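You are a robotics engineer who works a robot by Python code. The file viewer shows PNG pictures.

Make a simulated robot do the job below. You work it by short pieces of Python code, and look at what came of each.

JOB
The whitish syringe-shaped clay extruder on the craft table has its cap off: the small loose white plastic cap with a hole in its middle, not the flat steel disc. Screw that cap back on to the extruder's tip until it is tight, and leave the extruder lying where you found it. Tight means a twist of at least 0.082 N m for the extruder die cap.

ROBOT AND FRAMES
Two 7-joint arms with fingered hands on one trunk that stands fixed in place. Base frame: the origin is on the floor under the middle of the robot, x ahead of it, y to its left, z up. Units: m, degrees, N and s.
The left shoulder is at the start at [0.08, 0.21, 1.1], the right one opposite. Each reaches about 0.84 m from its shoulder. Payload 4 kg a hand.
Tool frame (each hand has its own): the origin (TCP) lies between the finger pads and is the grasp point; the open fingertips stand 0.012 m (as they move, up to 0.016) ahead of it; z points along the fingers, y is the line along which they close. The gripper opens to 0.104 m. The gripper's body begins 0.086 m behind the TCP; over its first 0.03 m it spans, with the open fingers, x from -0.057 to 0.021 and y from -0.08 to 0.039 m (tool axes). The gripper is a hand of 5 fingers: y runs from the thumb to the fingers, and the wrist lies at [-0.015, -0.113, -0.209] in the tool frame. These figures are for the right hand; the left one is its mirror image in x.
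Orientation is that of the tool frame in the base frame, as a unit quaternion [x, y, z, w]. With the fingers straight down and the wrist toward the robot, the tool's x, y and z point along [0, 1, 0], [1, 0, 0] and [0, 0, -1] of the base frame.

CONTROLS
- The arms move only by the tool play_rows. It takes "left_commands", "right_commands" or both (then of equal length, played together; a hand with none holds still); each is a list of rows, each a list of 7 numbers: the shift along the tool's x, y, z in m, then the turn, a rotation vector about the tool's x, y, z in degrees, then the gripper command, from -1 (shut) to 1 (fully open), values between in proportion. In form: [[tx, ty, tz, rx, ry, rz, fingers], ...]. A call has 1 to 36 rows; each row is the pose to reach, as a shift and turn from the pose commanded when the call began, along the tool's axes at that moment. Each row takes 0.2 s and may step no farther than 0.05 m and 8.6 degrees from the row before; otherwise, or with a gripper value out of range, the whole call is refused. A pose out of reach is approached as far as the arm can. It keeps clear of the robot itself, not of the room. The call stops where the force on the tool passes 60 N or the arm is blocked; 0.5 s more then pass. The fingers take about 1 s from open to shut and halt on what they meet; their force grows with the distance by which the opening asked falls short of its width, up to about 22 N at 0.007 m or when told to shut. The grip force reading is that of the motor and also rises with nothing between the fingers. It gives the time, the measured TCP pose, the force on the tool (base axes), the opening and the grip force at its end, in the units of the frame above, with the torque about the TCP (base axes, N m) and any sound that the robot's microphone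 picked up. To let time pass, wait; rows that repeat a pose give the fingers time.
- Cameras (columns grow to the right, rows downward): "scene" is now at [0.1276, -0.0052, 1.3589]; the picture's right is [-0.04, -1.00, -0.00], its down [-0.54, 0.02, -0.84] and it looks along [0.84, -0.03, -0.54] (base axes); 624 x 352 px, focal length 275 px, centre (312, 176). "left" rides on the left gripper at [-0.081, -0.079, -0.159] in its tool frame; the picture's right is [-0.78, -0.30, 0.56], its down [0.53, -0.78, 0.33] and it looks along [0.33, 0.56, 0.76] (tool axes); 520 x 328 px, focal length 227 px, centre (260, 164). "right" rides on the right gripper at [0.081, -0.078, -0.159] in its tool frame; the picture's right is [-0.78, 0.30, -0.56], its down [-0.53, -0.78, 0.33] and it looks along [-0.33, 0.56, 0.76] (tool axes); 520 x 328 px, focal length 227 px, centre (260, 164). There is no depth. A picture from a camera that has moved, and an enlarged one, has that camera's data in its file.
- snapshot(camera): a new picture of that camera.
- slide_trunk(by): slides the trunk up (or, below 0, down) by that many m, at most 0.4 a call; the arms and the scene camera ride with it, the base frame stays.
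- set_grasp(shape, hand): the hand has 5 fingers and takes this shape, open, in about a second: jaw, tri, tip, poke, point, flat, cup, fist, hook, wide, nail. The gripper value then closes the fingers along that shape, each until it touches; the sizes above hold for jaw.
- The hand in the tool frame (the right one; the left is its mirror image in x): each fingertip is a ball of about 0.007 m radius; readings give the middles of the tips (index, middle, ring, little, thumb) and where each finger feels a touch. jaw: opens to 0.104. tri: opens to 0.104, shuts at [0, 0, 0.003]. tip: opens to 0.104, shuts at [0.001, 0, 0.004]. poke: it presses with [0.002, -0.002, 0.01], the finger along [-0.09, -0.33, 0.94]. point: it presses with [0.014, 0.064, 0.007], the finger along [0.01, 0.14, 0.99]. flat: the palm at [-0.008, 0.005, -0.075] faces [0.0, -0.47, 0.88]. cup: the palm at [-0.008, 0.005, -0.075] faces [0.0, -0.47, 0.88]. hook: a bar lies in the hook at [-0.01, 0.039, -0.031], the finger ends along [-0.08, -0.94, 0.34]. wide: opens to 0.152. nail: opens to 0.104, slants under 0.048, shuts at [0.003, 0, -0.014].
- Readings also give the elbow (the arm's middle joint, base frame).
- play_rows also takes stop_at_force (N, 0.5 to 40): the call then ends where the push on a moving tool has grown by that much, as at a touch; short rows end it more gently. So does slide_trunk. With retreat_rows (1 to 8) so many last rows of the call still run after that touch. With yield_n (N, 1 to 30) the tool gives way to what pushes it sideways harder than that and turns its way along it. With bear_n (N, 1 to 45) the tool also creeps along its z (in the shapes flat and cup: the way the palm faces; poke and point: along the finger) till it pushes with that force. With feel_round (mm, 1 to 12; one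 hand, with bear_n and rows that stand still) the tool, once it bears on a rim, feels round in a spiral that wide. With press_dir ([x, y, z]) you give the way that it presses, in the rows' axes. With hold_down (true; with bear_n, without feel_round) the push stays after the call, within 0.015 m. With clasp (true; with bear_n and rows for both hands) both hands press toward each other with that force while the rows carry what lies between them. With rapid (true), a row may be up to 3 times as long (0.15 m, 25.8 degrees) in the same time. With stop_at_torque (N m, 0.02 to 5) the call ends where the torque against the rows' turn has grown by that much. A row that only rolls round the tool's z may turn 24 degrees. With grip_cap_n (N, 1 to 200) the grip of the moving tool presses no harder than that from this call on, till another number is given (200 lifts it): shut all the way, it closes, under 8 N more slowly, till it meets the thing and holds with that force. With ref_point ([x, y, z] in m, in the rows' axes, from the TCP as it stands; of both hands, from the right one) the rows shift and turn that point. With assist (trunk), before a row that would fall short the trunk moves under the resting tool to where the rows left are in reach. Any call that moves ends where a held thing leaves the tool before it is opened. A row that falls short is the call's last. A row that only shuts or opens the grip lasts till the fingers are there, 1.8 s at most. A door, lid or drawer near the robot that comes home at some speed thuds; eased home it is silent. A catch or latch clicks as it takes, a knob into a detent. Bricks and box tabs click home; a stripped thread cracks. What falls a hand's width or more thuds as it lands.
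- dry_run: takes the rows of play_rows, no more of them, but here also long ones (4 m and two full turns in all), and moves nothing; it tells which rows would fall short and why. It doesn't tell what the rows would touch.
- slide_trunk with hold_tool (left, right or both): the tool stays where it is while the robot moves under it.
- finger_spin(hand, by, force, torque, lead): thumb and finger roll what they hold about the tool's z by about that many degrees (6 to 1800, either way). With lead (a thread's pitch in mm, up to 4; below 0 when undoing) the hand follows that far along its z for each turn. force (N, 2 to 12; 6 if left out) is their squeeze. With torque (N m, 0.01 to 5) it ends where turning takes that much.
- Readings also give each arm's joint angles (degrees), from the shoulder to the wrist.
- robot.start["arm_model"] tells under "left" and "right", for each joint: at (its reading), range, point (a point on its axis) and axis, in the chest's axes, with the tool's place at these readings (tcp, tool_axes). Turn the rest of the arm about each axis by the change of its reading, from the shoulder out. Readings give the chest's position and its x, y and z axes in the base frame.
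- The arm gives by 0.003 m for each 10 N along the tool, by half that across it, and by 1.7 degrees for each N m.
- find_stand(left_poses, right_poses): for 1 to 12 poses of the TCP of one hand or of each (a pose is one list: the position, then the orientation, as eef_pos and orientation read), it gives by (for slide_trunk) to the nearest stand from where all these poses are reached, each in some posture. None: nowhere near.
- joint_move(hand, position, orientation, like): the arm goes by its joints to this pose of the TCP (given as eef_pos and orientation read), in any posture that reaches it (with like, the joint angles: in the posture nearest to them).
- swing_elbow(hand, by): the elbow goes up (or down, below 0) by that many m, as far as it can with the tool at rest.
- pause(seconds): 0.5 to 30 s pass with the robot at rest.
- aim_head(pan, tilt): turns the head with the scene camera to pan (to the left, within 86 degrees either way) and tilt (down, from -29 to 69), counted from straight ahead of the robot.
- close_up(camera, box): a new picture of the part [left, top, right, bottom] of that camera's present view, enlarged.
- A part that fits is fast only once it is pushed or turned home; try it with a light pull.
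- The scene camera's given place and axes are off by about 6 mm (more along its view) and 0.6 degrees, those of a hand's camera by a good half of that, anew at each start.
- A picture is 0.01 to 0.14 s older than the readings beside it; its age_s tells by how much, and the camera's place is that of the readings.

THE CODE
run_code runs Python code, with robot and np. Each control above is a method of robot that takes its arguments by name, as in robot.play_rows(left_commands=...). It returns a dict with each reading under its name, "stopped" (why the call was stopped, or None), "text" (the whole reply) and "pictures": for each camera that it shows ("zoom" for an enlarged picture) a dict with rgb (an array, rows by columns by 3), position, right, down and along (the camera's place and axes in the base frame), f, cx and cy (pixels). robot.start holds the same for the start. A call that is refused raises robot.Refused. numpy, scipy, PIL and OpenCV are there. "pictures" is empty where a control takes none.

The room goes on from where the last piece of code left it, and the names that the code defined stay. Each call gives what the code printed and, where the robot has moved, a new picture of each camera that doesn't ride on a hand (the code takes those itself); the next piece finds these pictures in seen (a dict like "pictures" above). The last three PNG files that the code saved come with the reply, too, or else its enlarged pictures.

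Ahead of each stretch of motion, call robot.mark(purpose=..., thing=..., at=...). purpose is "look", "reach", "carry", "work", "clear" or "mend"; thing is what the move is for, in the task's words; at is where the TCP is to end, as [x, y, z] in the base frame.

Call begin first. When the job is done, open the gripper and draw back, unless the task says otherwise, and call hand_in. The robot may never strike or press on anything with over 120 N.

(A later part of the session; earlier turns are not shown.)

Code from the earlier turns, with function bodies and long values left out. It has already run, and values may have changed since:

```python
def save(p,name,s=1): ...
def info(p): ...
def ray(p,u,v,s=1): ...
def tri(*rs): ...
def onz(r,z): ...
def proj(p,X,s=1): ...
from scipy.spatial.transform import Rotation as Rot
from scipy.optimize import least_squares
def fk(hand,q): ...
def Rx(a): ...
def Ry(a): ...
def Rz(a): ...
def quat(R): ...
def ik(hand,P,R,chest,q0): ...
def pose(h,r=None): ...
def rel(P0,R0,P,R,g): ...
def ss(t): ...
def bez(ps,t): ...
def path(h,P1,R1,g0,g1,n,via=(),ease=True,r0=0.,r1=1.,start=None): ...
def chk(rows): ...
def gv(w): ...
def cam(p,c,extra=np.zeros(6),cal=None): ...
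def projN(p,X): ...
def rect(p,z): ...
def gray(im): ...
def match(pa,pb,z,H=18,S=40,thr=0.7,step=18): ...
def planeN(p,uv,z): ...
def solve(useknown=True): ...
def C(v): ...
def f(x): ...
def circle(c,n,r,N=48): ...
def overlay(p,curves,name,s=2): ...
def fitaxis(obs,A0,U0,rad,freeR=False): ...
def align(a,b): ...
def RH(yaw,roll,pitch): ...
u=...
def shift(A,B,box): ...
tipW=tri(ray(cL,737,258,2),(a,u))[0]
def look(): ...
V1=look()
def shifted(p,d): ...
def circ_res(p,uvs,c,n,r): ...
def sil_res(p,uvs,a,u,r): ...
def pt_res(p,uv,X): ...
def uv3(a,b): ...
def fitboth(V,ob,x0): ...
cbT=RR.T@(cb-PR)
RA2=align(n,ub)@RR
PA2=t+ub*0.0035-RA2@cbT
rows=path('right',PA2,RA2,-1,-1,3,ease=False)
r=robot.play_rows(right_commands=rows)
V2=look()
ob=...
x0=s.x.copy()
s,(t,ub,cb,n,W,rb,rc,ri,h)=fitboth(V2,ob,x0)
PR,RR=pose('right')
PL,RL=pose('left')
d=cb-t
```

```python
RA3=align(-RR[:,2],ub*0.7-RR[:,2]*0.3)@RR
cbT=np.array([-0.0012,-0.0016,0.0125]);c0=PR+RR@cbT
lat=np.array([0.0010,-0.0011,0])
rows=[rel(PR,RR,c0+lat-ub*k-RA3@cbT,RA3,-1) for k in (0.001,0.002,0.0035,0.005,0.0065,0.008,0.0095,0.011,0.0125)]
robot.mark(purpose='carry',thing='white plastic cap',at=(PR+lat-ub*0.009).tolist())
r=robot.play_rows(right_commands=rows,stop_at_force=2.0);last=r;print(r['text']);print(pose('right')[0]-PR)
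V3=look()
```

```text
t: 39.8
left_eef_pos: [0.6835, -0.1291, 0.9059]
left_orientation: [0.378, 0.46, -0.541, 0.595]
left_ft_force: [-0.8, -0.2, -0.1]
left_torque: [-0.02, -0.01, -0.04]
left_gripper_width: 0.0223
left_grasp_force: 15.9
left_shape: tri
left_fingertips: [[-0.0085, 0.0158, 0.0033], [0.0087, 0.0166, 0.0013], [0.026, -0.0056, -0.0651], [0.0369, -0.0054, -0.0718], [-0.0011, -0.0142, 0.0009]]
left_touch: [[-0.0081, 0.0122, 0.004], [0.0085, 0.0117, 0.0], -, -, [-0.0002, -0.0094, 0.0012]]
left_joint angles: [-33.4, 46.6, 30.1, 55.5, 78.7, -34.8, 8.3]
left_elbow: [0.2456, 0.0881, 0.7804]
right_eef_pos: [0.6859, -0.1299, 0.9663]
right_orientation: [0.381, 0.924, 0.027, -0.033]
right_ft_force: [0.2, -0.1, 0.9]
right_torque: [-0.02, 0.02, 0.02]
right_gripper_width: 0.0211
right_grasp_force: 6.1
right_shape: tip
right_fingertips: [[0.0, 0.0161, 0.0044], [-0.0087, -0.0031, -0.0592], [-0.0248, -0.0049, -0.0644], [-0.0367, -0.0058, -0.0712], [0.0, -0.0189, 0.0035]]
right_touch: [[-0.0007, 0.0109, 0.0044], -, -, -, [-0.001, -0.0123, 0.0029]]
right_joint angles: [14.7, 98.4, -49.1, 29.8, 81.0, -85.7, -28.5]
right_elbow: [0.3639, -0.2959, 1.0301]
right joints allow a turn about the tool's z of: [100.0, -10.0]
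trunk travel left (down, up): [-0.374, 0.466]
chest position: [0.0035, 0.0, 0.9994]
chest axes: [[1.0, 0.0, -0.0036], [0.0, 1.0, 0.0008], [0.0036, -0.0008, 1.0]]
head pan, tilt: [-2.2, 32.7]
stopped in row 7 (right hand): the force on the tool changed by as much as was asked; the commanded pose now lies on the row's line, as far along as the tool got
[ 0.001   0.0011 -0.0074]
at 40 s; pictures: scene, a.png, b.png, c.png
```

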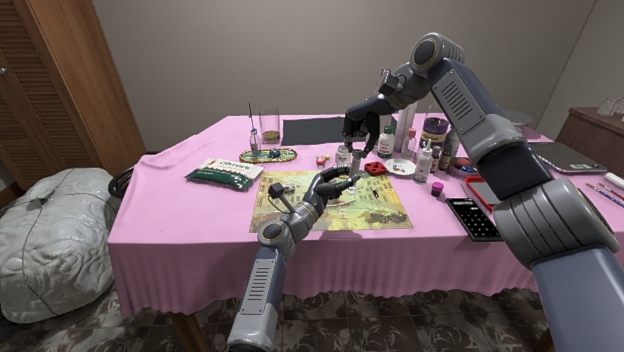

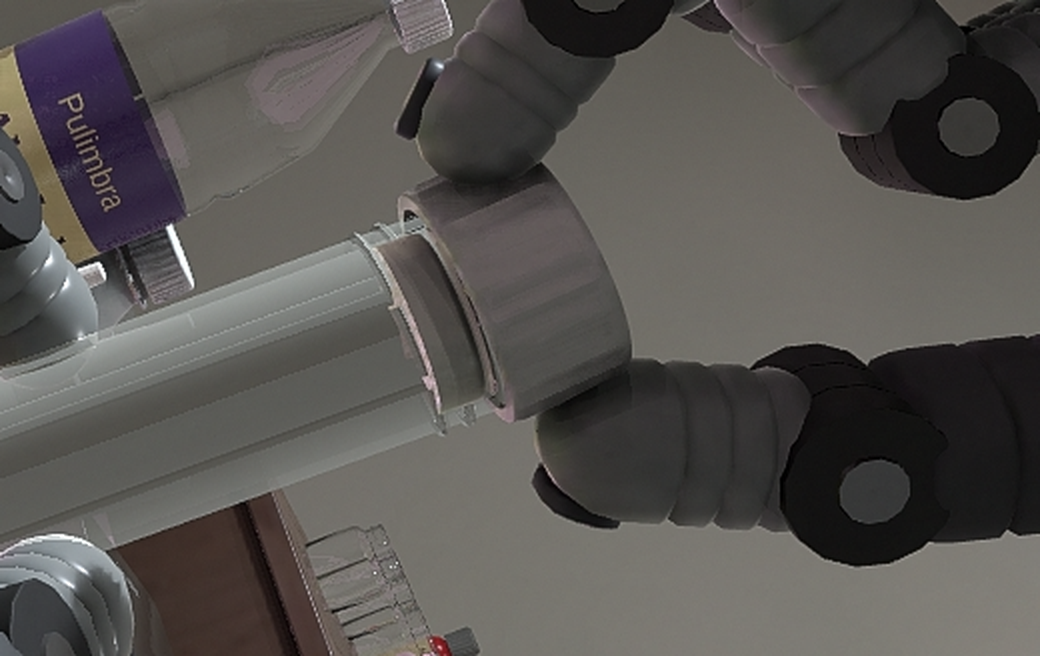

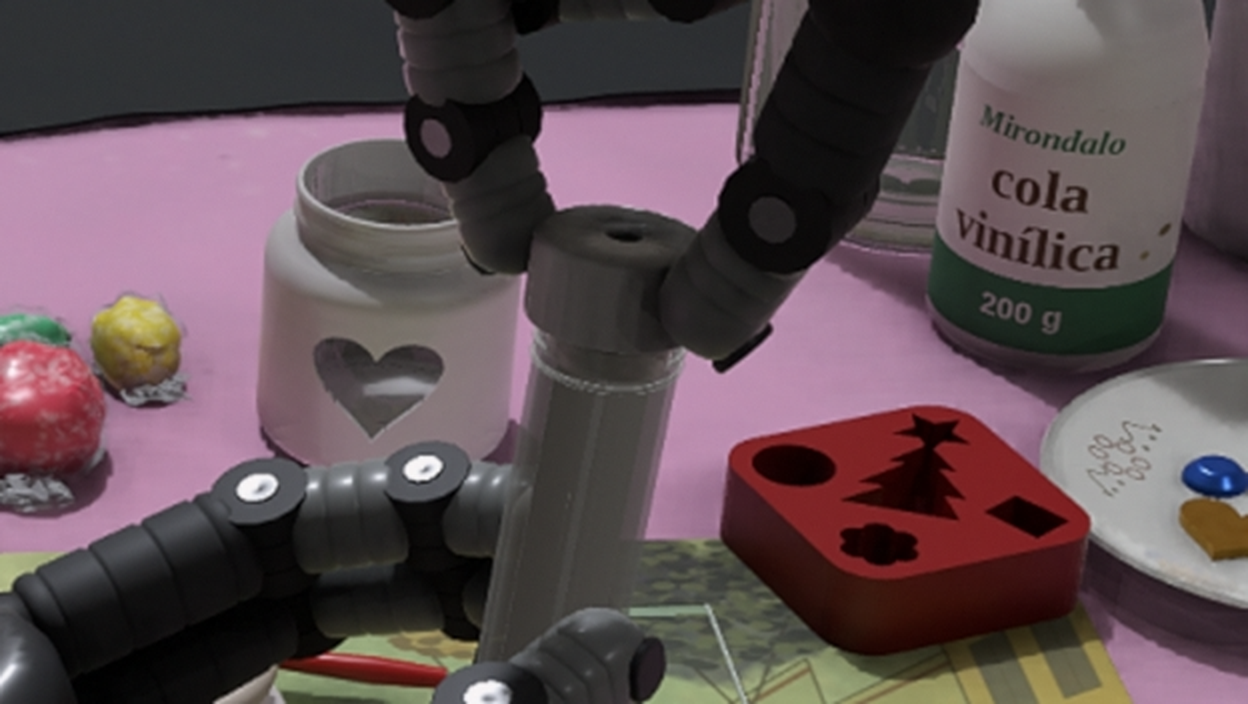

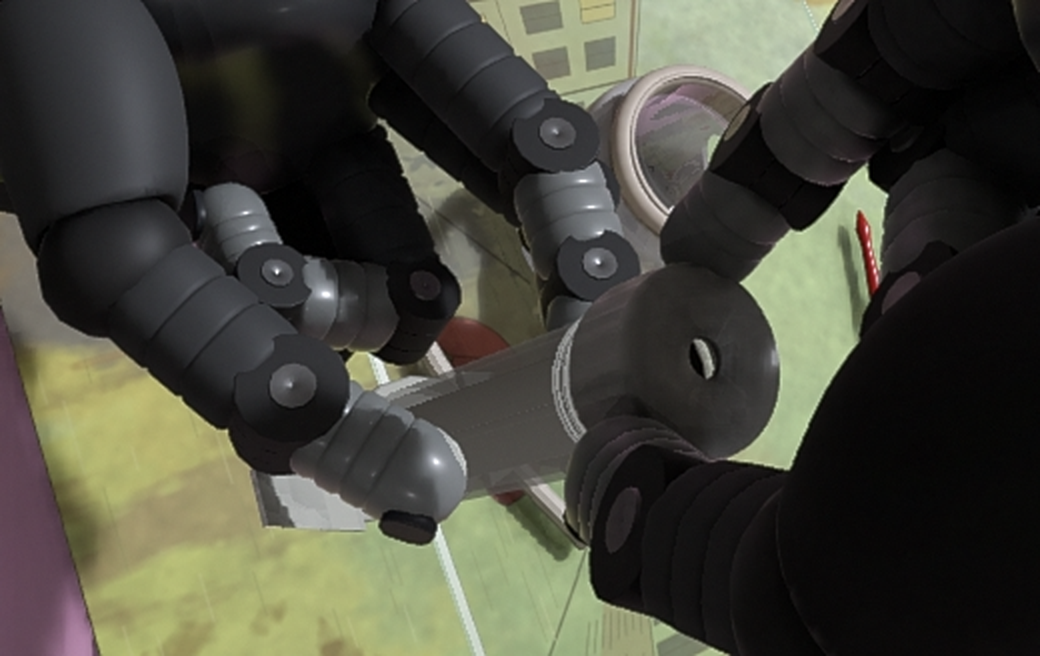

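```python
La=robot.close_up(camera='left',box=[298,165,352,210])['pictures']['zoom'];save(La,'d.png',2)
ob=[(0,'bsil',[(120,319),(250,273),(345,241),(130,543),(300,483),(425,436)]),
    (0,'cbot',[(399,205),(412,192),(440,222),(480,292),(508,380),(508,421)]),(0,'csil',[(435,180),(530,415)]),
    (1,'bsil',[(529,370),(504,500),(480,640),(677,380),(652,490),(630,590)]),(1,'hole',(624,234)),(1,'csil',[(527,280)]),(1,'cbot',[(527,313),(565,339),(615,351),(660,351)]),
    (2,'hole',(704,358)),(2,'bsil',[(470,362),(540,336),(480,494),(550,477)]),(2,'csil',[(612,290),(642,275)]),(2,'cbot',[(570,375),(576,337),(580,412)])]
x0=s.x.copy();x0[5:8]=t-ub*0.002
s3,(t3,ub3,cb3,n3,W,rb,rc,ri,h)=fitboth(V3,ob,x0)
print(s3.fun.round(1));print(t3,ub3,cb3,n3,s3.x[10:])
PR,RR=pose('right');PL,RL=pose('left')
d=cb3-t3;print('gap',d@ub3,'lateral',d-(d@ub3)*ub3,'angle',np.degrees(np.arccos(n3@ub3)))
print('cap in tool',RR.T@(cb3-PR),RR.T@n3,'barrel in left',RL.T@ub3,RL.T@(t3-PL),'tool z',RR[:,2])
for p,nm in zip(W[:2],'ab'):overlay(p,[circle(t3,ub3,rb),circle(cb3,n3,rc),circle(cb3,n3,ri),circle(cb3+n3*h,n3,rc),circle(t3-0.03*ub3,ub3,rb)],nm+'.png')
```

```text
[ 2.   1.2 -0.4  0.5  1.2 -0.1  0.9  0.1  0.4  1.5 -0.8 -0.4 -0.5  1.3
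  0.1 -0.1 -3.2  1.3 -0.1 -0.7  1.3  0.1  0.2  0.3 -0.6 -0.1  0.5  0.3
 -0.7  0.  -0.2  0.  -2.4 -1.9  1.6 -0.5  1.6  0.1 -0.1 -1.4  1.3  0.9
  1.  -0.2  0.  -1.3]
[ 0.6844 -0.1328  0.9618] [ 0.0269 -0.0963  0.995 ] [ 0.6845 -0.1314  0.9541] [ 0.0778 -0.1109  0.9908] [-0.0004 -0.0043  0.0101  0.0073  0.0104  0.0124  0.0108  0.0128]
gap -0.0078098616599692056 lateral [0.0003 0.0007 0.0001] angle 3.04314656419529
cap in tool [-0.001  -0.0023  0.0121] [-0.0522  0.0008 -0.9986] barrel in left [-0.9222 -0.0334  0.3853] [-0.0523 -0.0022  0.02  ] tool z [-0.0404  0.075  -0.9964]
at 40 s; pictures: d.png, a.png, b.png
```

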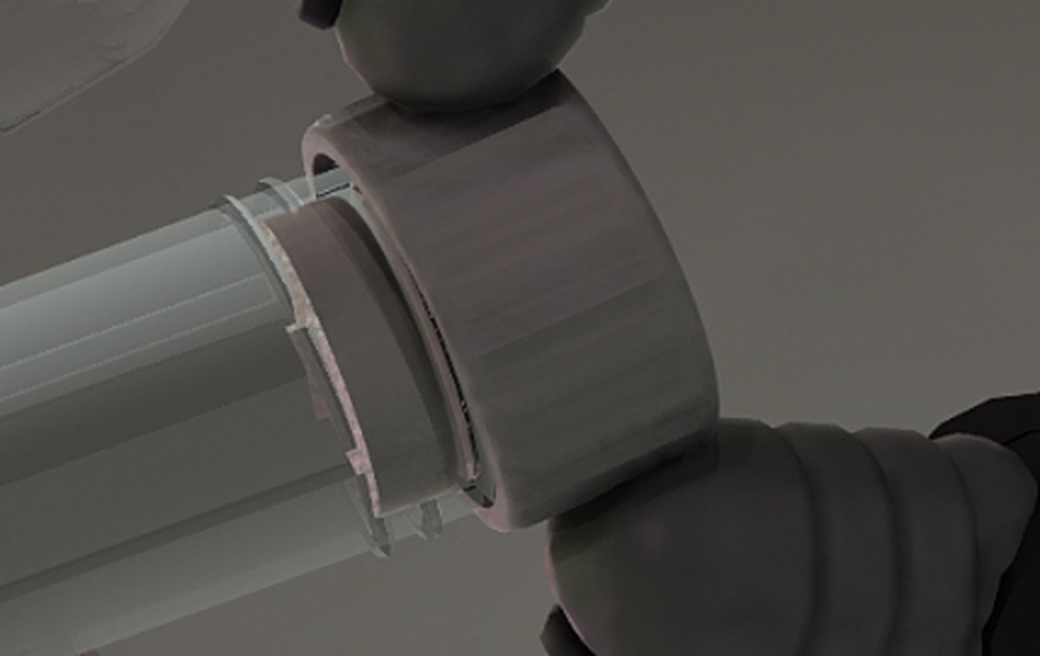

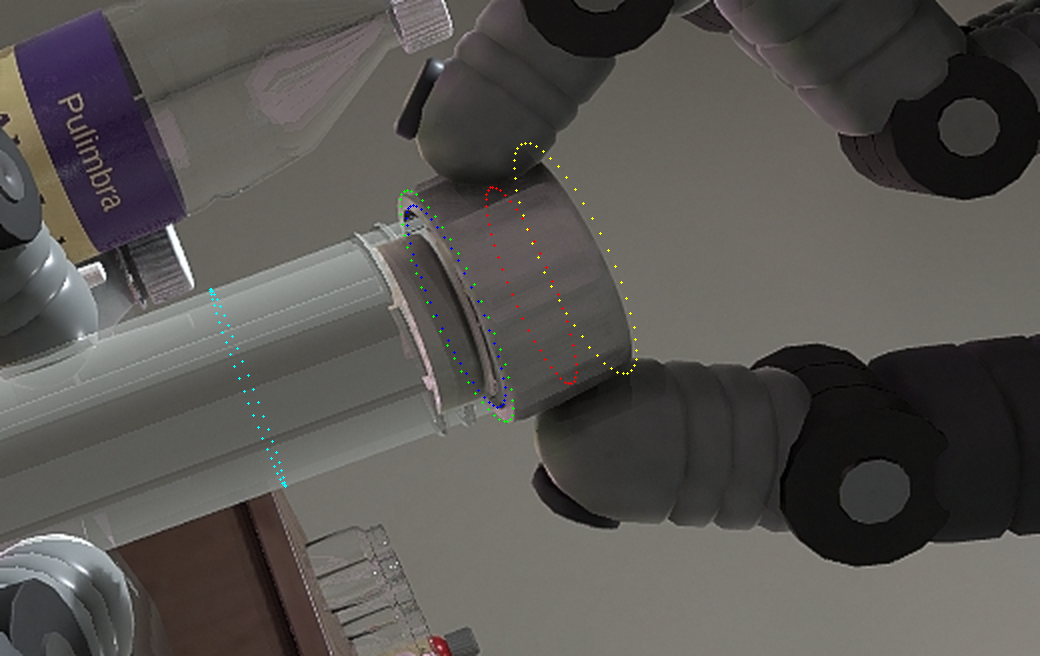

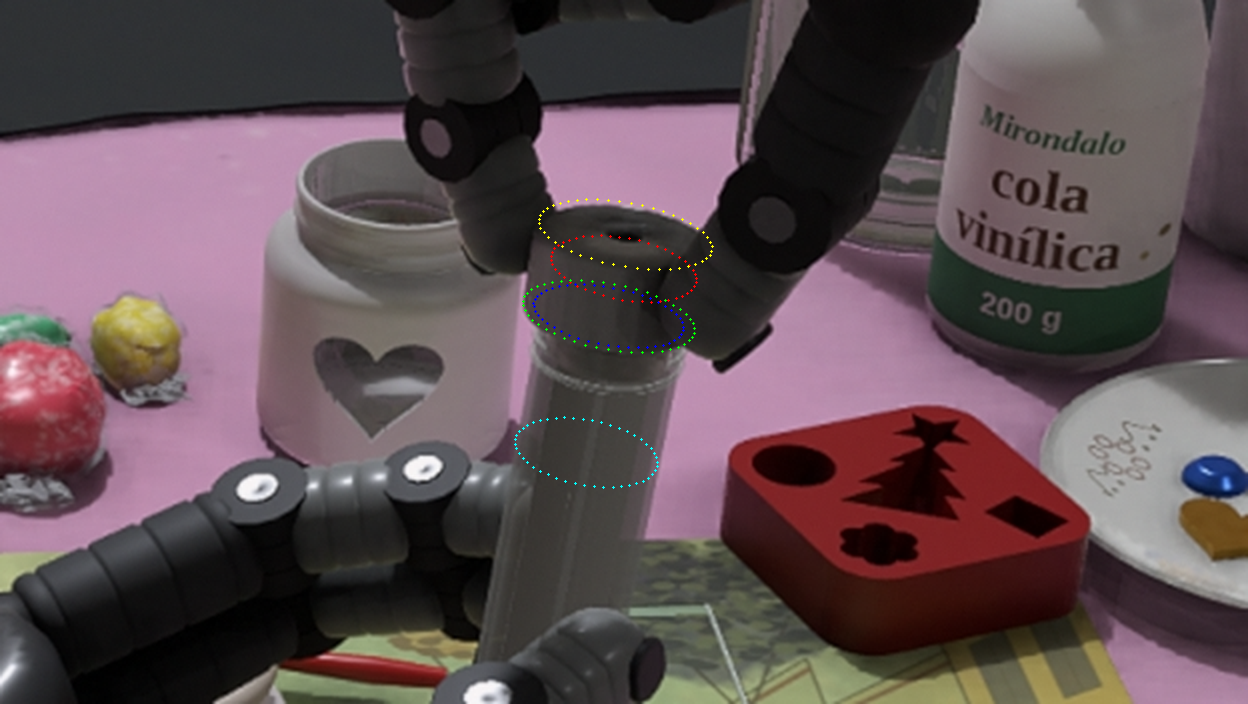

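```python
lat=np.array([-0.0009,-0.0005,0])
uu=np.array([0.03,-0.09,0.995])
rows=[rel(PR,RR,PR+lat*f-uu*k,RR,-1) for f,k in ((0.6,-0.0004),(1,0.0),(1,0.001),(1,0.002),(1,0.003),(1,0.004),(1,0.0055),(1,0.007),(1,0.0085))]
robot.mark(purpose='work',thing='white plastic cap',at=(PR+lat-uu*0.006).tolist())
r=robot.play_rows(right_commands=rows,stop_at_force=3.0);last=r
def brief(r):
    print('t',r['t'],r['stopped'])
    for h in('left','right'):print(h,r[h+'_eef_pos'],'F',r.get(h+'_mean force',r[h+'_ft_force']),'T',r[h+'_torque'],'w',r[h+'_gripper_width'],r[h+'_grasp_force'],[x for x in r.get(h+'_touch',[]) if x])
brief(r);print(pose('right')[0]-PR)
V4=look()
```

```text
t 42.2 stopped in row 9 (right hand): the force on the tool changed by as much as was asked; the commanded pose now lies on the row's line, as far along as the tool got
left [0.685, -0.129, 0.9038] F [-0.7, 0.0, -2.2] T [0.0, 0.02, 0.01] w 0.0204 15.8 [[-0.0076, 0.012, 0.0046], [0.0081, 0.012, 0.0001], [0.0004, -0.0076, 0.0015]]
right [0.6855, -0.1312, 0.9614] F [0.5, 0.5, 1.4] T [-0.01, 0.0, -0.02] w 0.0204 5.8 [[-0.0004, 0.0104, 0.0038], [-0.0008, -0.0135, 0.0014]]
[-0.0004 -0.0013 -0.0049]
at 42 s; pictures: scene, a.png, b.png, c.png
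```

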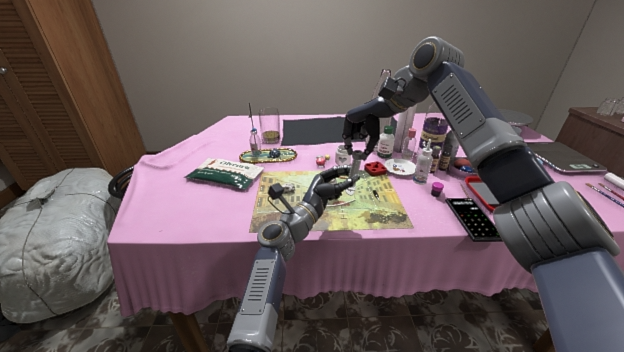

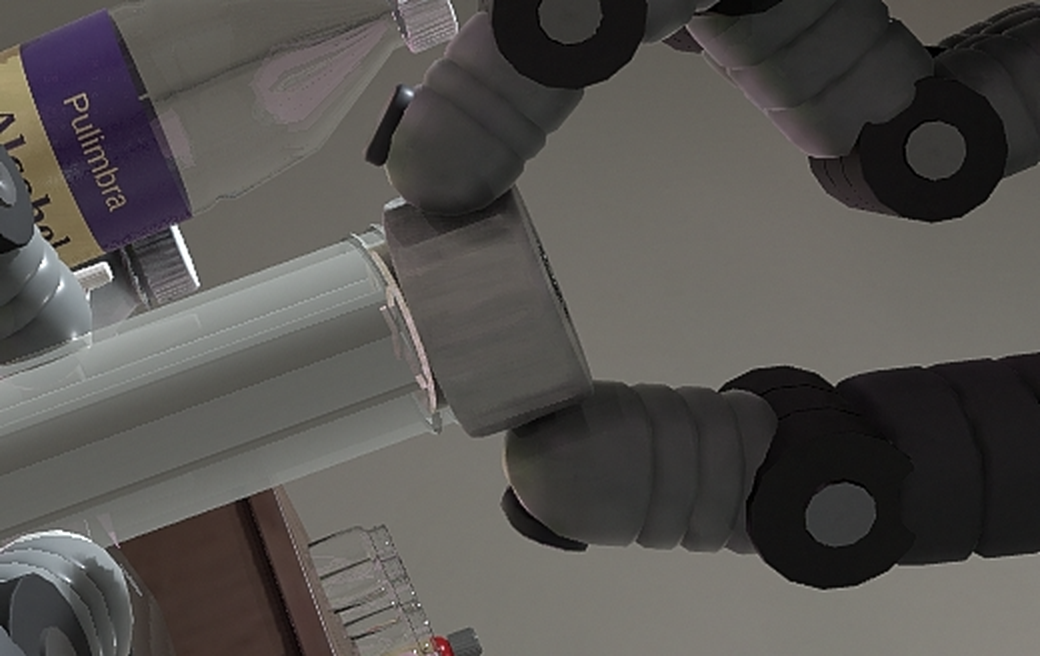

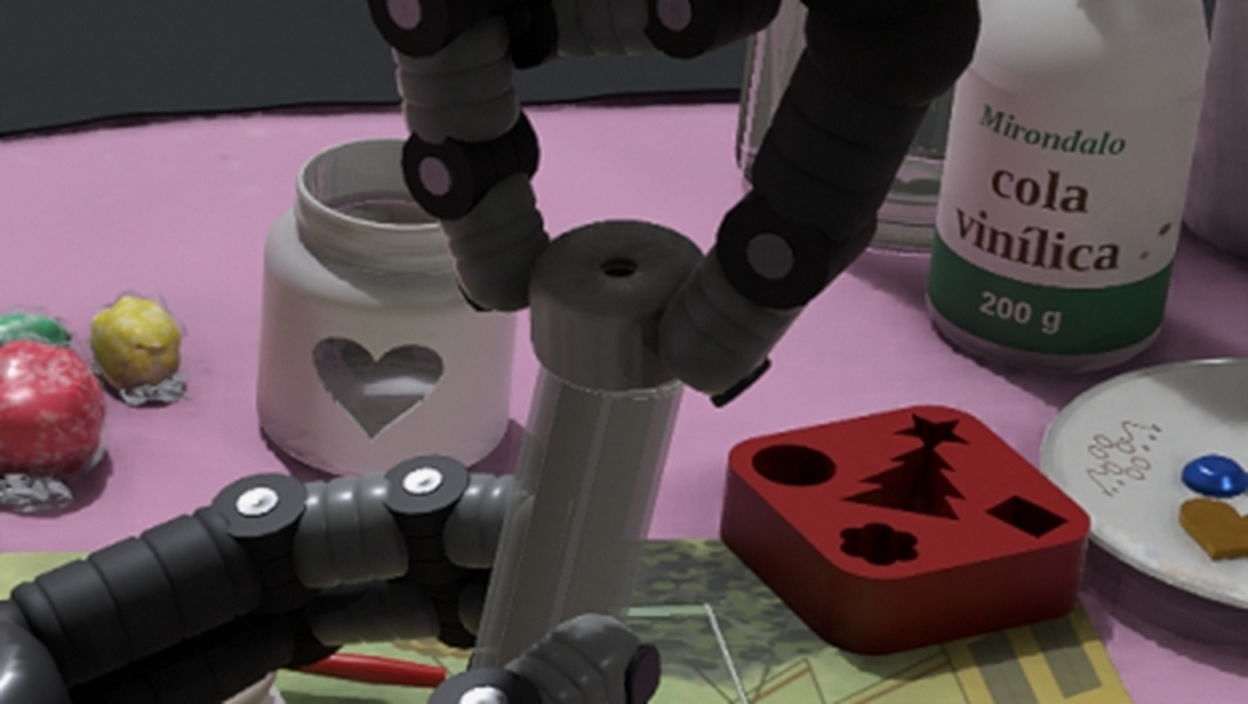

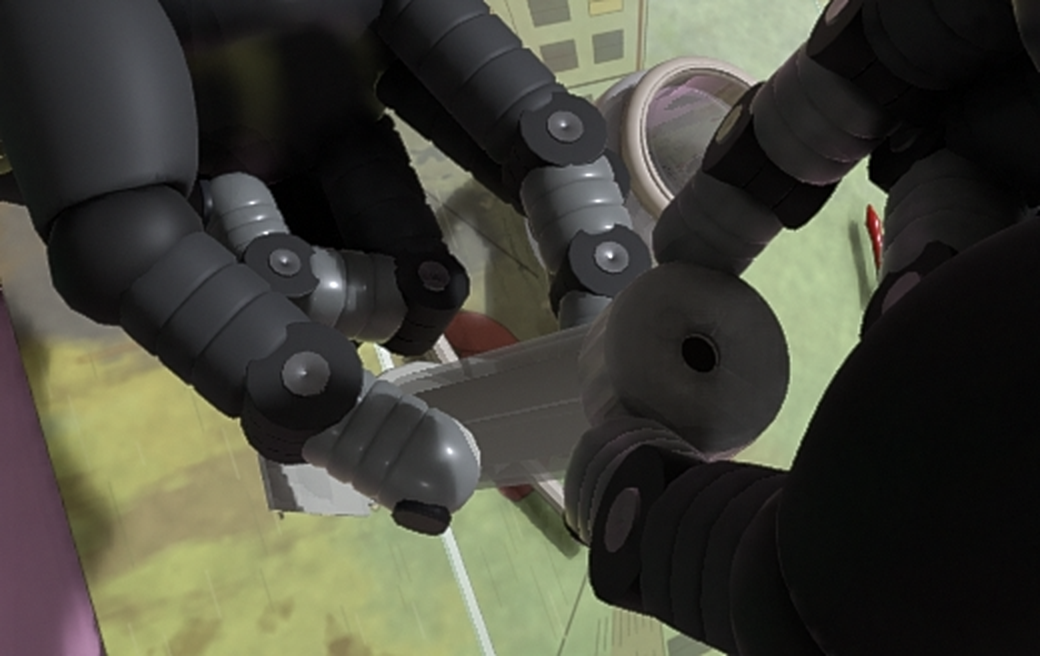

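```python
La=robot.close_up(camera='left',box=[295,168,349,213])['pictures']['zoom'];save(La,'d.png',2)
ob=[(0,'bsil',[(120,321),(250,274),(345,241),(130,541),(300,478),(420,434)]),
    (0,'cbot',[(385,206),(396,255),(425,335),(455,408),(474,436)]),(0,'csil',[(400,199),(500,430)]),
    (1,'bsil',[(537,375),(506,500),(476,650),(680,395),(656,490),(632,590)]),(1,'hole',(619,266)),(1,'csil',[(531,300)]),(1,'cbot',[(533,345),(560,377),(610,391),(655,387)]),
    (2,'hole',(701,353)),(2,'bsil',[(470,357),(550,335),(490,486),(550,476)]),(2,'cbot',[(580,375),(586,337),(588,412)])]
x0=s3.x.copy();x0[0:3]=[0.686,-0.134,0.9533];x0[5:8]=x0[0:3]-ub*0.003;x0[8:10]=[-0.08,0.05]
s4,(t4,ub4,cb4,n4,W,rb,rc,ri,h)=fitboth(V4,ob,x0)
PR,RR=pose('right');PL,RL=pose('left')
t4=t4+ub4*((PL+RL@np.array([-0.0459,-0.0016,0.0182])-t4)@ub4)
print(s4.fun.round(1));print(t4,ub4,cb4,n4,s4.x[10:])
d=cb4-t4;print('gap',d@ub4,'lateral',d-(d@ub4)*ub4,'angle',np.degrees(np.arccos(n4@ub4)))
print('cap in tool',RR.T@(cb4-PR),RR.T@n4,'barrel in left',RL.T@ub4,RL.T@(t4-PL),'tool z',RR[:,2])
print('barrel in right tool',RR.T@(t4-PR),RR.T@ub4)
for p,nm in zip(W[:2],'ab'):overlay(p,[circle(t4,ub4,rb),circle(cb4,n4,rc),circle(cb4,n4,ri),circle(cb4+n4*h,n4,rc),circle(t4-0.03*ub4,ub4,rb)],nm+'.png')
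```

```text
[ 1.   0.7 -0.4  0.6  0.2  0.2 -0.3 -0.2  0.6  0.1  0.2  0.2  0.7 -0.5
  2.  -1.8  0.2 -0.5 -0.   1.   0.3  0.7  1.2  0.5 -0.3 -0.4  0.8 -1.3
  0.5 -0.9  0.4 -1.   0.8 -0.9  1.  -0.1 -1.8  1.8  0.6  0.8  0.1  0.
 -0.9]
[ 0.6864 -0.1342  0.9529] [ 0.0527 -0.1305  0.99  ] [ 0.6861 -0.1335  0.9486] [-0.108   0.0902  0.9901] [-0.0004 -0.0053  0.0147  0.0048  0.0104  0.0124  0.0108  0.0129]
gap -0.00435840247614097 lateral [-0.0001  0.0001  0.    ] angle 15.691956297454169
cap in tool [-0.0031 -0.0016  0.0126] [ 0.2222  0.0114 -0.9749] barrel in left [-0.9075 -0.0121  0.4198] [-0.0453 -0.0016  0.0194] tool z [-0.0422  0.0757 -0.9962]
barrel in right tool [-0.0034 -0.0017  0.0082] [-0.0464 -0.0315 -0.9984]
at 42 s; pictures: d.png, a.png, b.png
```

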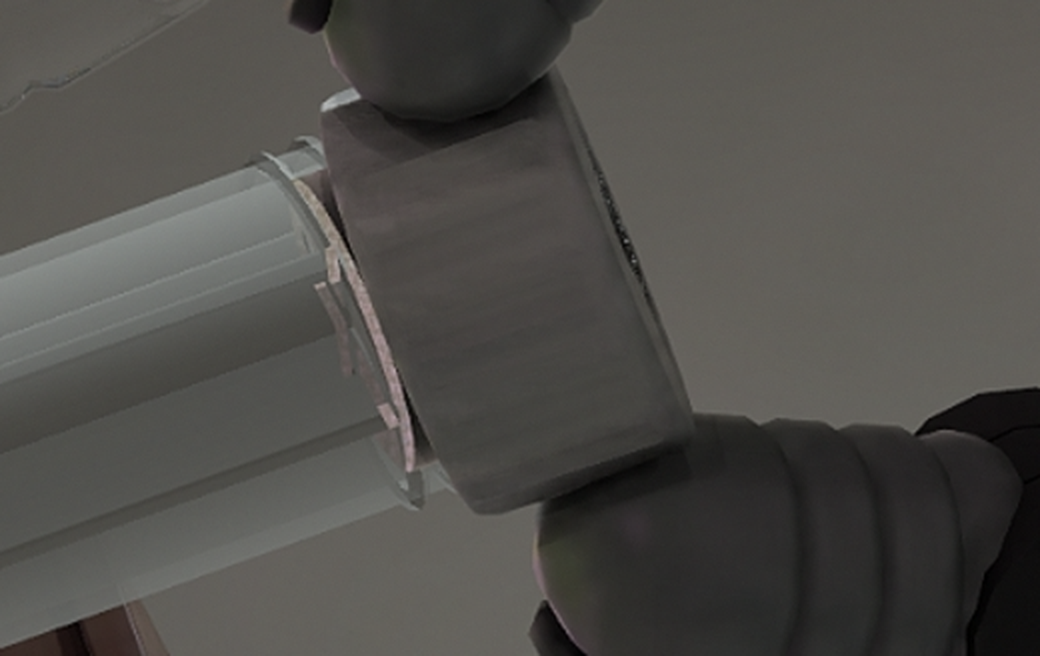

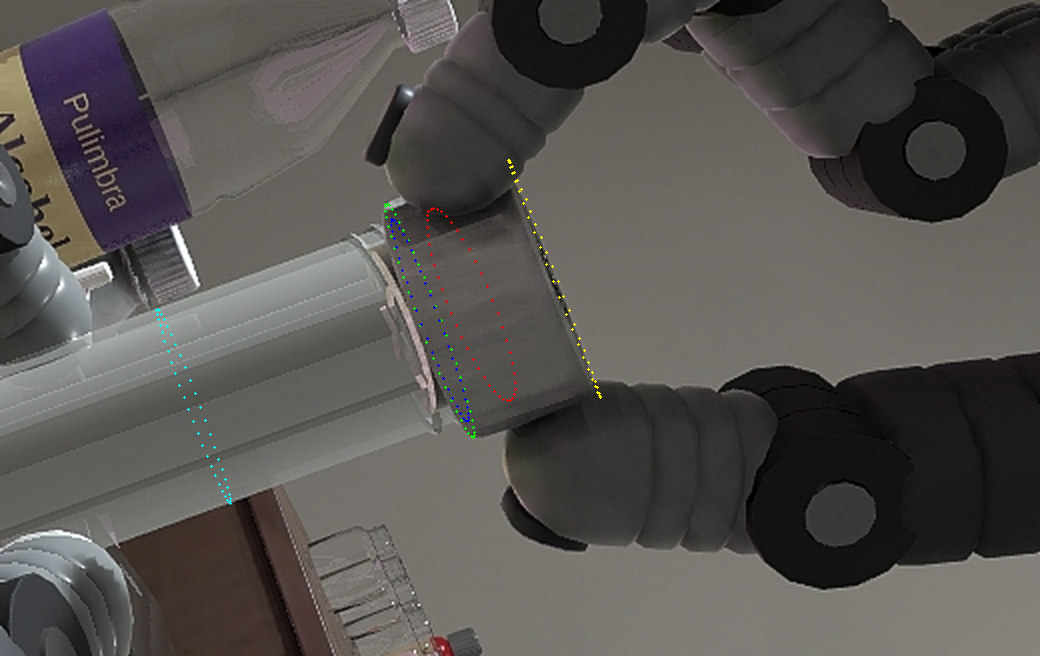

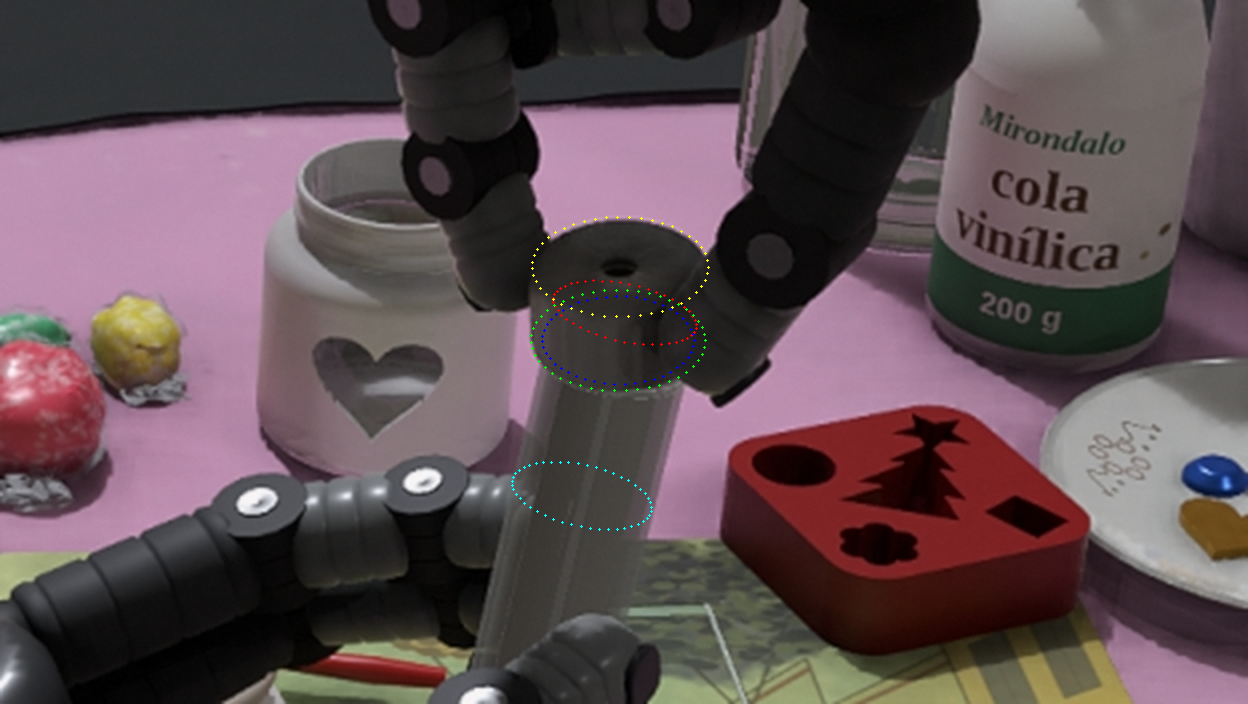

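```python
piv=np.array([-0.0031,-0.0016,0.0126])
rows=[]
for f,lift in ((0.25,0.0012),(0.6,0.002),(1,0.0025)):
    Rr=Rot.from_rotvec([0,6*f,0],degrees=True)
    dp=piv-Rr.apply(piv)+np.array([-0.0015*f,0,-lift])
    rows.append([*map(float,dp),0,6*f,0,-1])
print(np.round(rows,4))
t_=robot.dry_run(right_commands=rows)['text'];print(t_.split('\n')[0])
if t_.startswith('every'):
    robot.mark(purpose='mend',thing='white plastic cap',at=(PR+RR@rows[-1][:3]).tolist())
    r=robot.play_rows(right_commands=rows,grip_cap_n=4);last=r;brief(r);print(RR.T@(pose('right')[0]-PR),r['right_joint angles'])
    V5=look()
```

```text
[[-0.0007 -0.     -0.0013  0.      1.5     0.     -1.    ]
 [-0.0017  0.     -0.0022  0.      3.6     0.     -1.    ]
 [-0.0028 -0.     -0.0028  0.      6.      0.     -1.    ]]
every row is in reach
t 43.2 None
left [0.6851, -0.1291, 0.9043] F [-1.3, 0.2, -0.5] T [0.03, 0.01, 0.02] w 0.0204 15.9 [[-0.0071, 0.0113, 0.004], [0.0083, 0.0132, -0.0004], [-0.001, -0.0083, 0.0013]]
right [0.6866, -0.1334, 0.964] F [-0.3, 0.1, 0.6] T [0.01, 0.04, 0.01] w 0.0205 3.9 [[-0.0005, 0.0102, 0.0037], [-0.0006, -0.0137, 0.0037]]
[-0.0021 -0.0007 -0.0028] [12.3, 99.7, -47.0, 20.6, 82.8, -87.6, -31.7]
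at 43 s; pictures: scene, a.png, b.png, c.png
```

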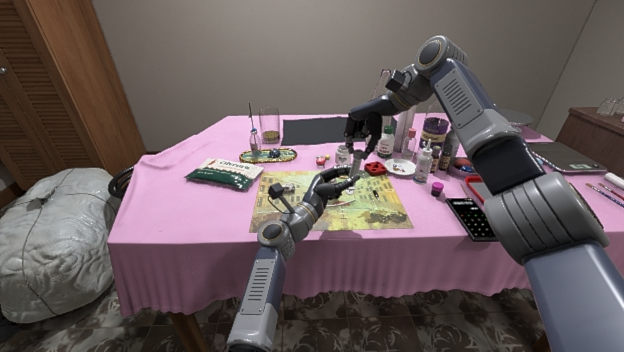

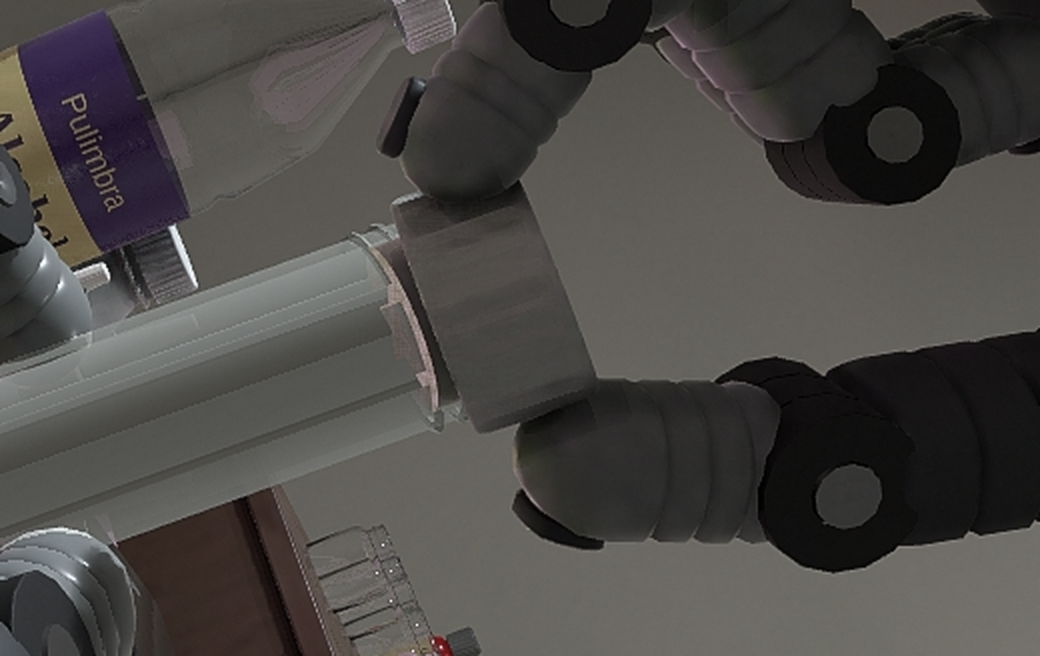

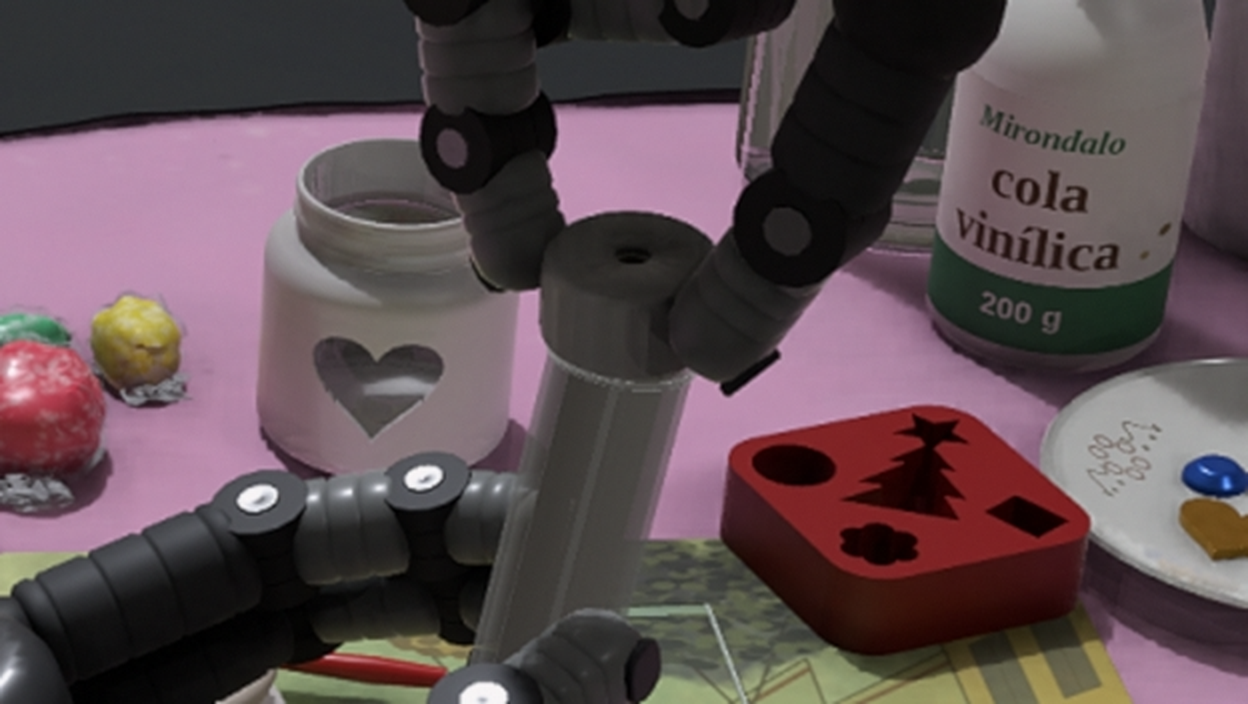

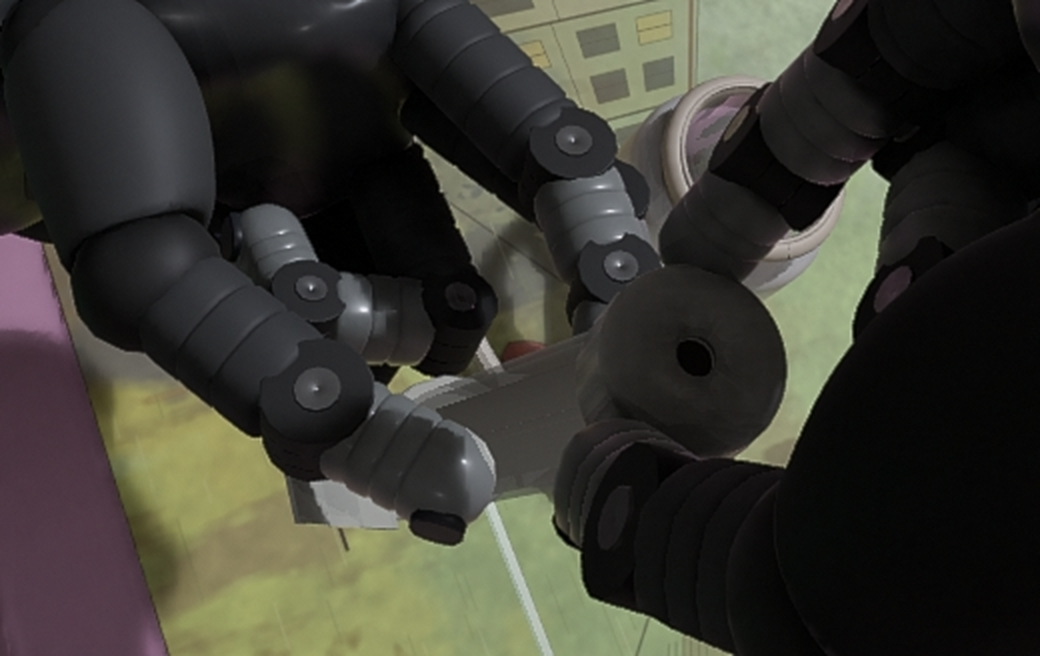

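```python
ob=[(0,'bsil',[(120,321),(250,274),(345,241),(130,540),(300,477),(420,433)]),
    (0,'cbot',[(393,205),(410,255),(437,335),(462,405),(480,432)]),(0,'csil',[(406,195),(505,427)]),
    (1,'bsil',[(545,370),(510,500),(475,650),(689,390),(662,490),(634,590)]),(1,'hole',(632,255)),(1,'csil',[(541,290)]),(1,'cbot',[(542,335),(570,364),(620,379),(665,377)]),
    (2,'hole',(695,356)),(2,'bsil',[(490,372),(560,343),(510,497),(545,490)]),(2,'cbot',[(576,375),(582,337),(584,412)])]
x0=s4.x.copy()
s5,(t5,ub5,cb5,n5,W,rb,rc,ri,h)=fitboth(V5,ob,x0)
PR,RR=pose('right');PL,RL=pose('left')
t5=t5+ub5*((PL+RL@np.array([-0.0453,-0.0016,0.0194])-t5)@ub5)
print(s5.fun.round(1));print(t5,ub5,cb5,n5,s5.x[10:])
d=cb5-t5;print('gap',d@ub5,'lateral',d-(d@ub5)*ub5,'angle',np.degrees(np.arccos(n5@ub5)))
print('cap in tool',RR.T@(cb5-PR),RR.T@n5,'barrel in left',RL.T@ub5,RL.T@(t5-PL),'tool z',RR[:,2])
print('barrel in right tool',RR.T@(t5-PR),RR.T@ub5)
print(last['left_fingertips'],last['right_fingertips'])
for p,nm in zip(W[:2],'ab'):overlay(p,[circle(t5,ub5,rb),circle(cb5,n5,rc),circle(cb5,n5,ri),circle(cb5+n5*h,n5,rc),circle(t5-0.03*ub5,ub5,rb)],nm+'.png')
```

```text
[ 0.2  0.4 -0.3  0.8  0.  -0.3 -0.4  0.7 -0.2 -1.4 -1.2  0.1 -0.  -0.3
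  2.1 -0.3  0.6  0.4 -0.7  0.8 -0.1  0.6  1.1  1.  -0.1 -0.8 -0.3 -1.
 -1.9  0.5 -0.2 -0.3 -0.3 -3.8  1.7  0.3 -2.   2.2 -0.5  0.8  0.7  0.
 -1.1]
[ 0.6867 -0.1349  0.9532] [ 0.0606 -0.1532  0.9863] [ 0.6863 -0.134   0.9497] [-0.0952  0.0469  0.9944] [ 0.0008 -0.0059  0.0173 -0.0036  0.0104  0.0125  0.0108  0.0129]
gap -0.0036502955404213162 lateral [-0.0001  0.0004  0.0001] angle 14.578166953459306
cap in tool [-0.0029 -0.001   0.014 ] [ 0.2809 -0.0086 -0.9597] barrel in left [-0.8973 -0.0071  0.4413] [-0.045  -0.0015  0.02  ] tool z [-0.1115  0.1474 -0.9828]
barrel in right tool [-0.0031 -0.0013  0.0104] [ 0.0322 -0.0401 -0.9987]
[[-0.0069, 0.0172, 0.0026], [0.0087, 0.0166, 0.0013], [0.026, -0.0056, -0.0651], [0.0369, -0.0054, -0.0718], [0.0009, -0.0129, 0.0017]] [[0.0004, 0.0161, 0.004], [-0.0077, -0.0032, -0.0569], [-0.0251, -0.0044, -0.0637], [-0.037, -0.0061, -0.0685], [0.0013, -0.0191, 0.0038]]
at 43 s; pictures: a.png, b.png
```

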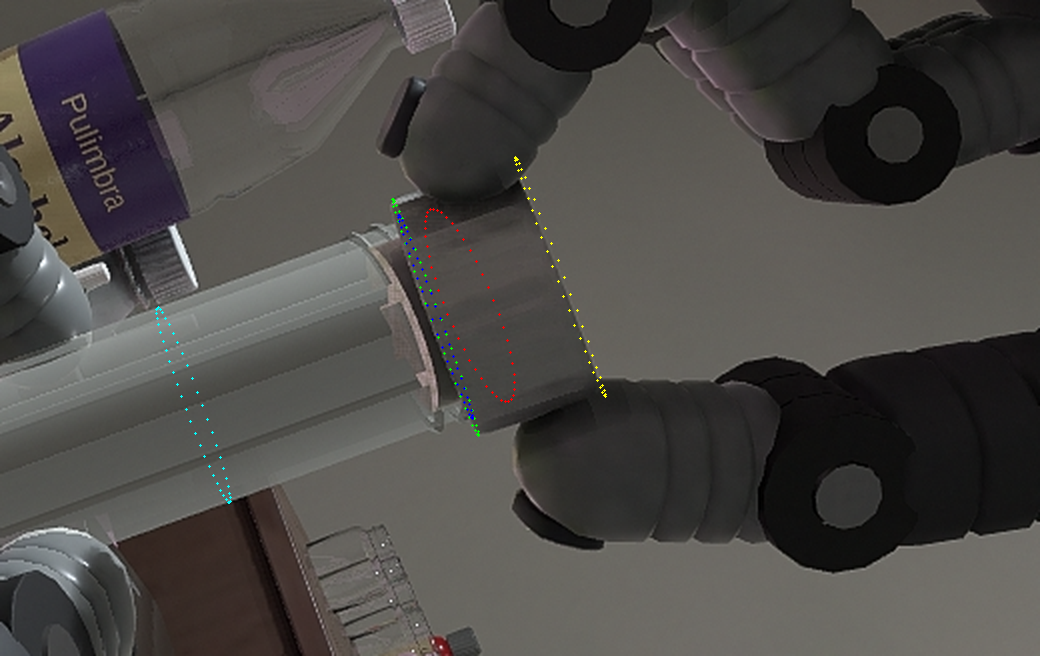

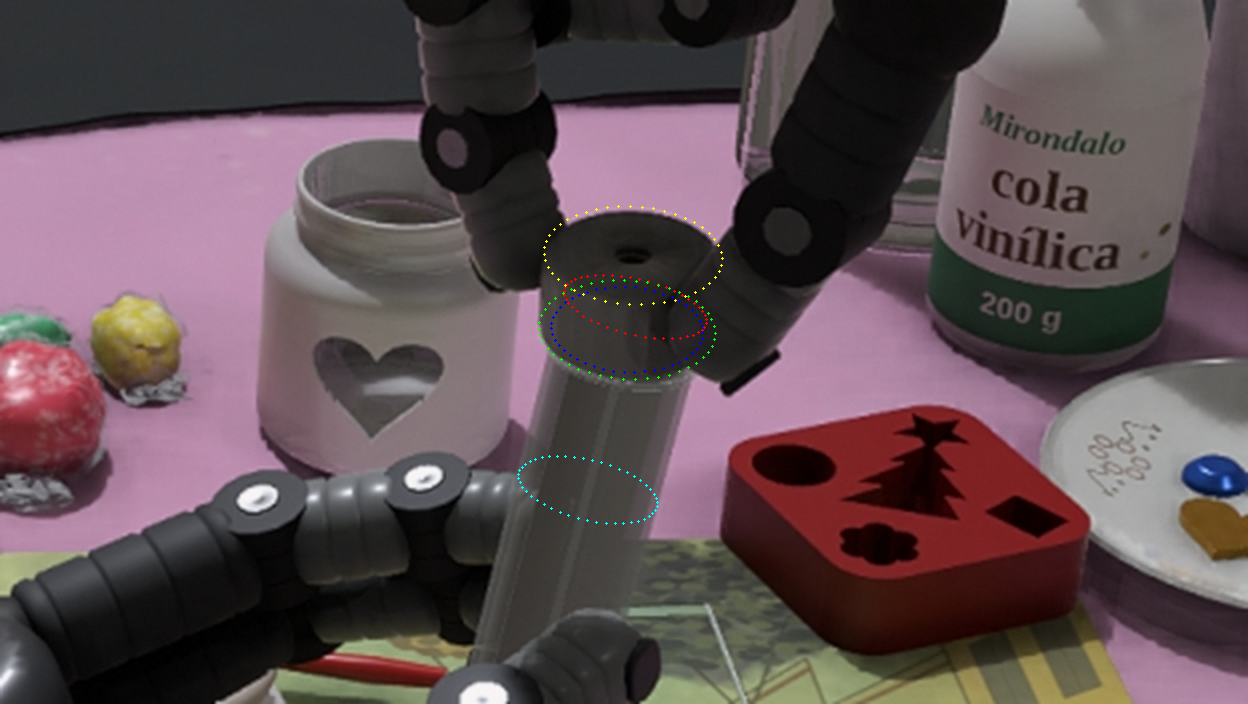

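```python
PR,RR=pose('right')
pc=np.array([-0.0029,-0.0013,0.004])   # barrel axis at pinch level, tool frame
ax=RR.T@ub5;ax=-ax/np.linalg.norm(ax);ax=(ax+[0,0,1]);ax/=np.linalg.norm(ax)
rows=[]
for k in range(1,11):
    Rr=Rot.from_rotvec(ax*5*k,degrees=True);f=k/10
    own=pc+np.array([0.0012,0,0])*f
    dp=pc-Rr.apply(own)
    rows.append([*map(float,dp),*map(float,ax*5*k),-1])
print(robot.dry_run(right_commands=rows)['text'].split('\n')[0])
robot.mark(purpose='work',thing='white plastic cap',at=(PR+RR@np.array([0,0,0.005])).tolist())
r=robot.play_rows(right_commands=rows,bear_n=2,stop_at_torque=0.06);last=r;brief(r)
P_,R_=pose('right');print(RR.T@(P_-PR),Rot.from_matrix(RR.T@R_).as_rotvec(degrees=True),r['right_joint angles']);print(r['text'].split('head pan')[-1])
V6=look()
```

```text
every row is in reach
t 45.6 None
left [0.6847, -0.129, 0.9037] F [-1.5, -0.1, -3.0] T [-0.03, -0.05, -0.02] w 0.0203 16.1 [[-0.0068, 0.0116, 0.0045], [0.0083, 0.0122, -0.0002], [-0.0001, -0.0078, 0.0004]]
right [0.6893, -0.1336, 0.9595] F [1.6, 0.1, 1.2] T [-0.01, -0.01, 0.03] w 0.0205 4.1 [[-0.0014, 0.011, 0.0043], [-0.0011, -0.0132, 0.0029]]
[-0.0028  0.0017  0.0041] [-0.9567  0.8518 49.9723] [14.8, 98.2, -57.2, 42.7, 62.0, -87.3, 31.3]
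, tilt: [-2.2, 32.7]
at 46 s; pictures: scene, a.png, b.png, c.png
```

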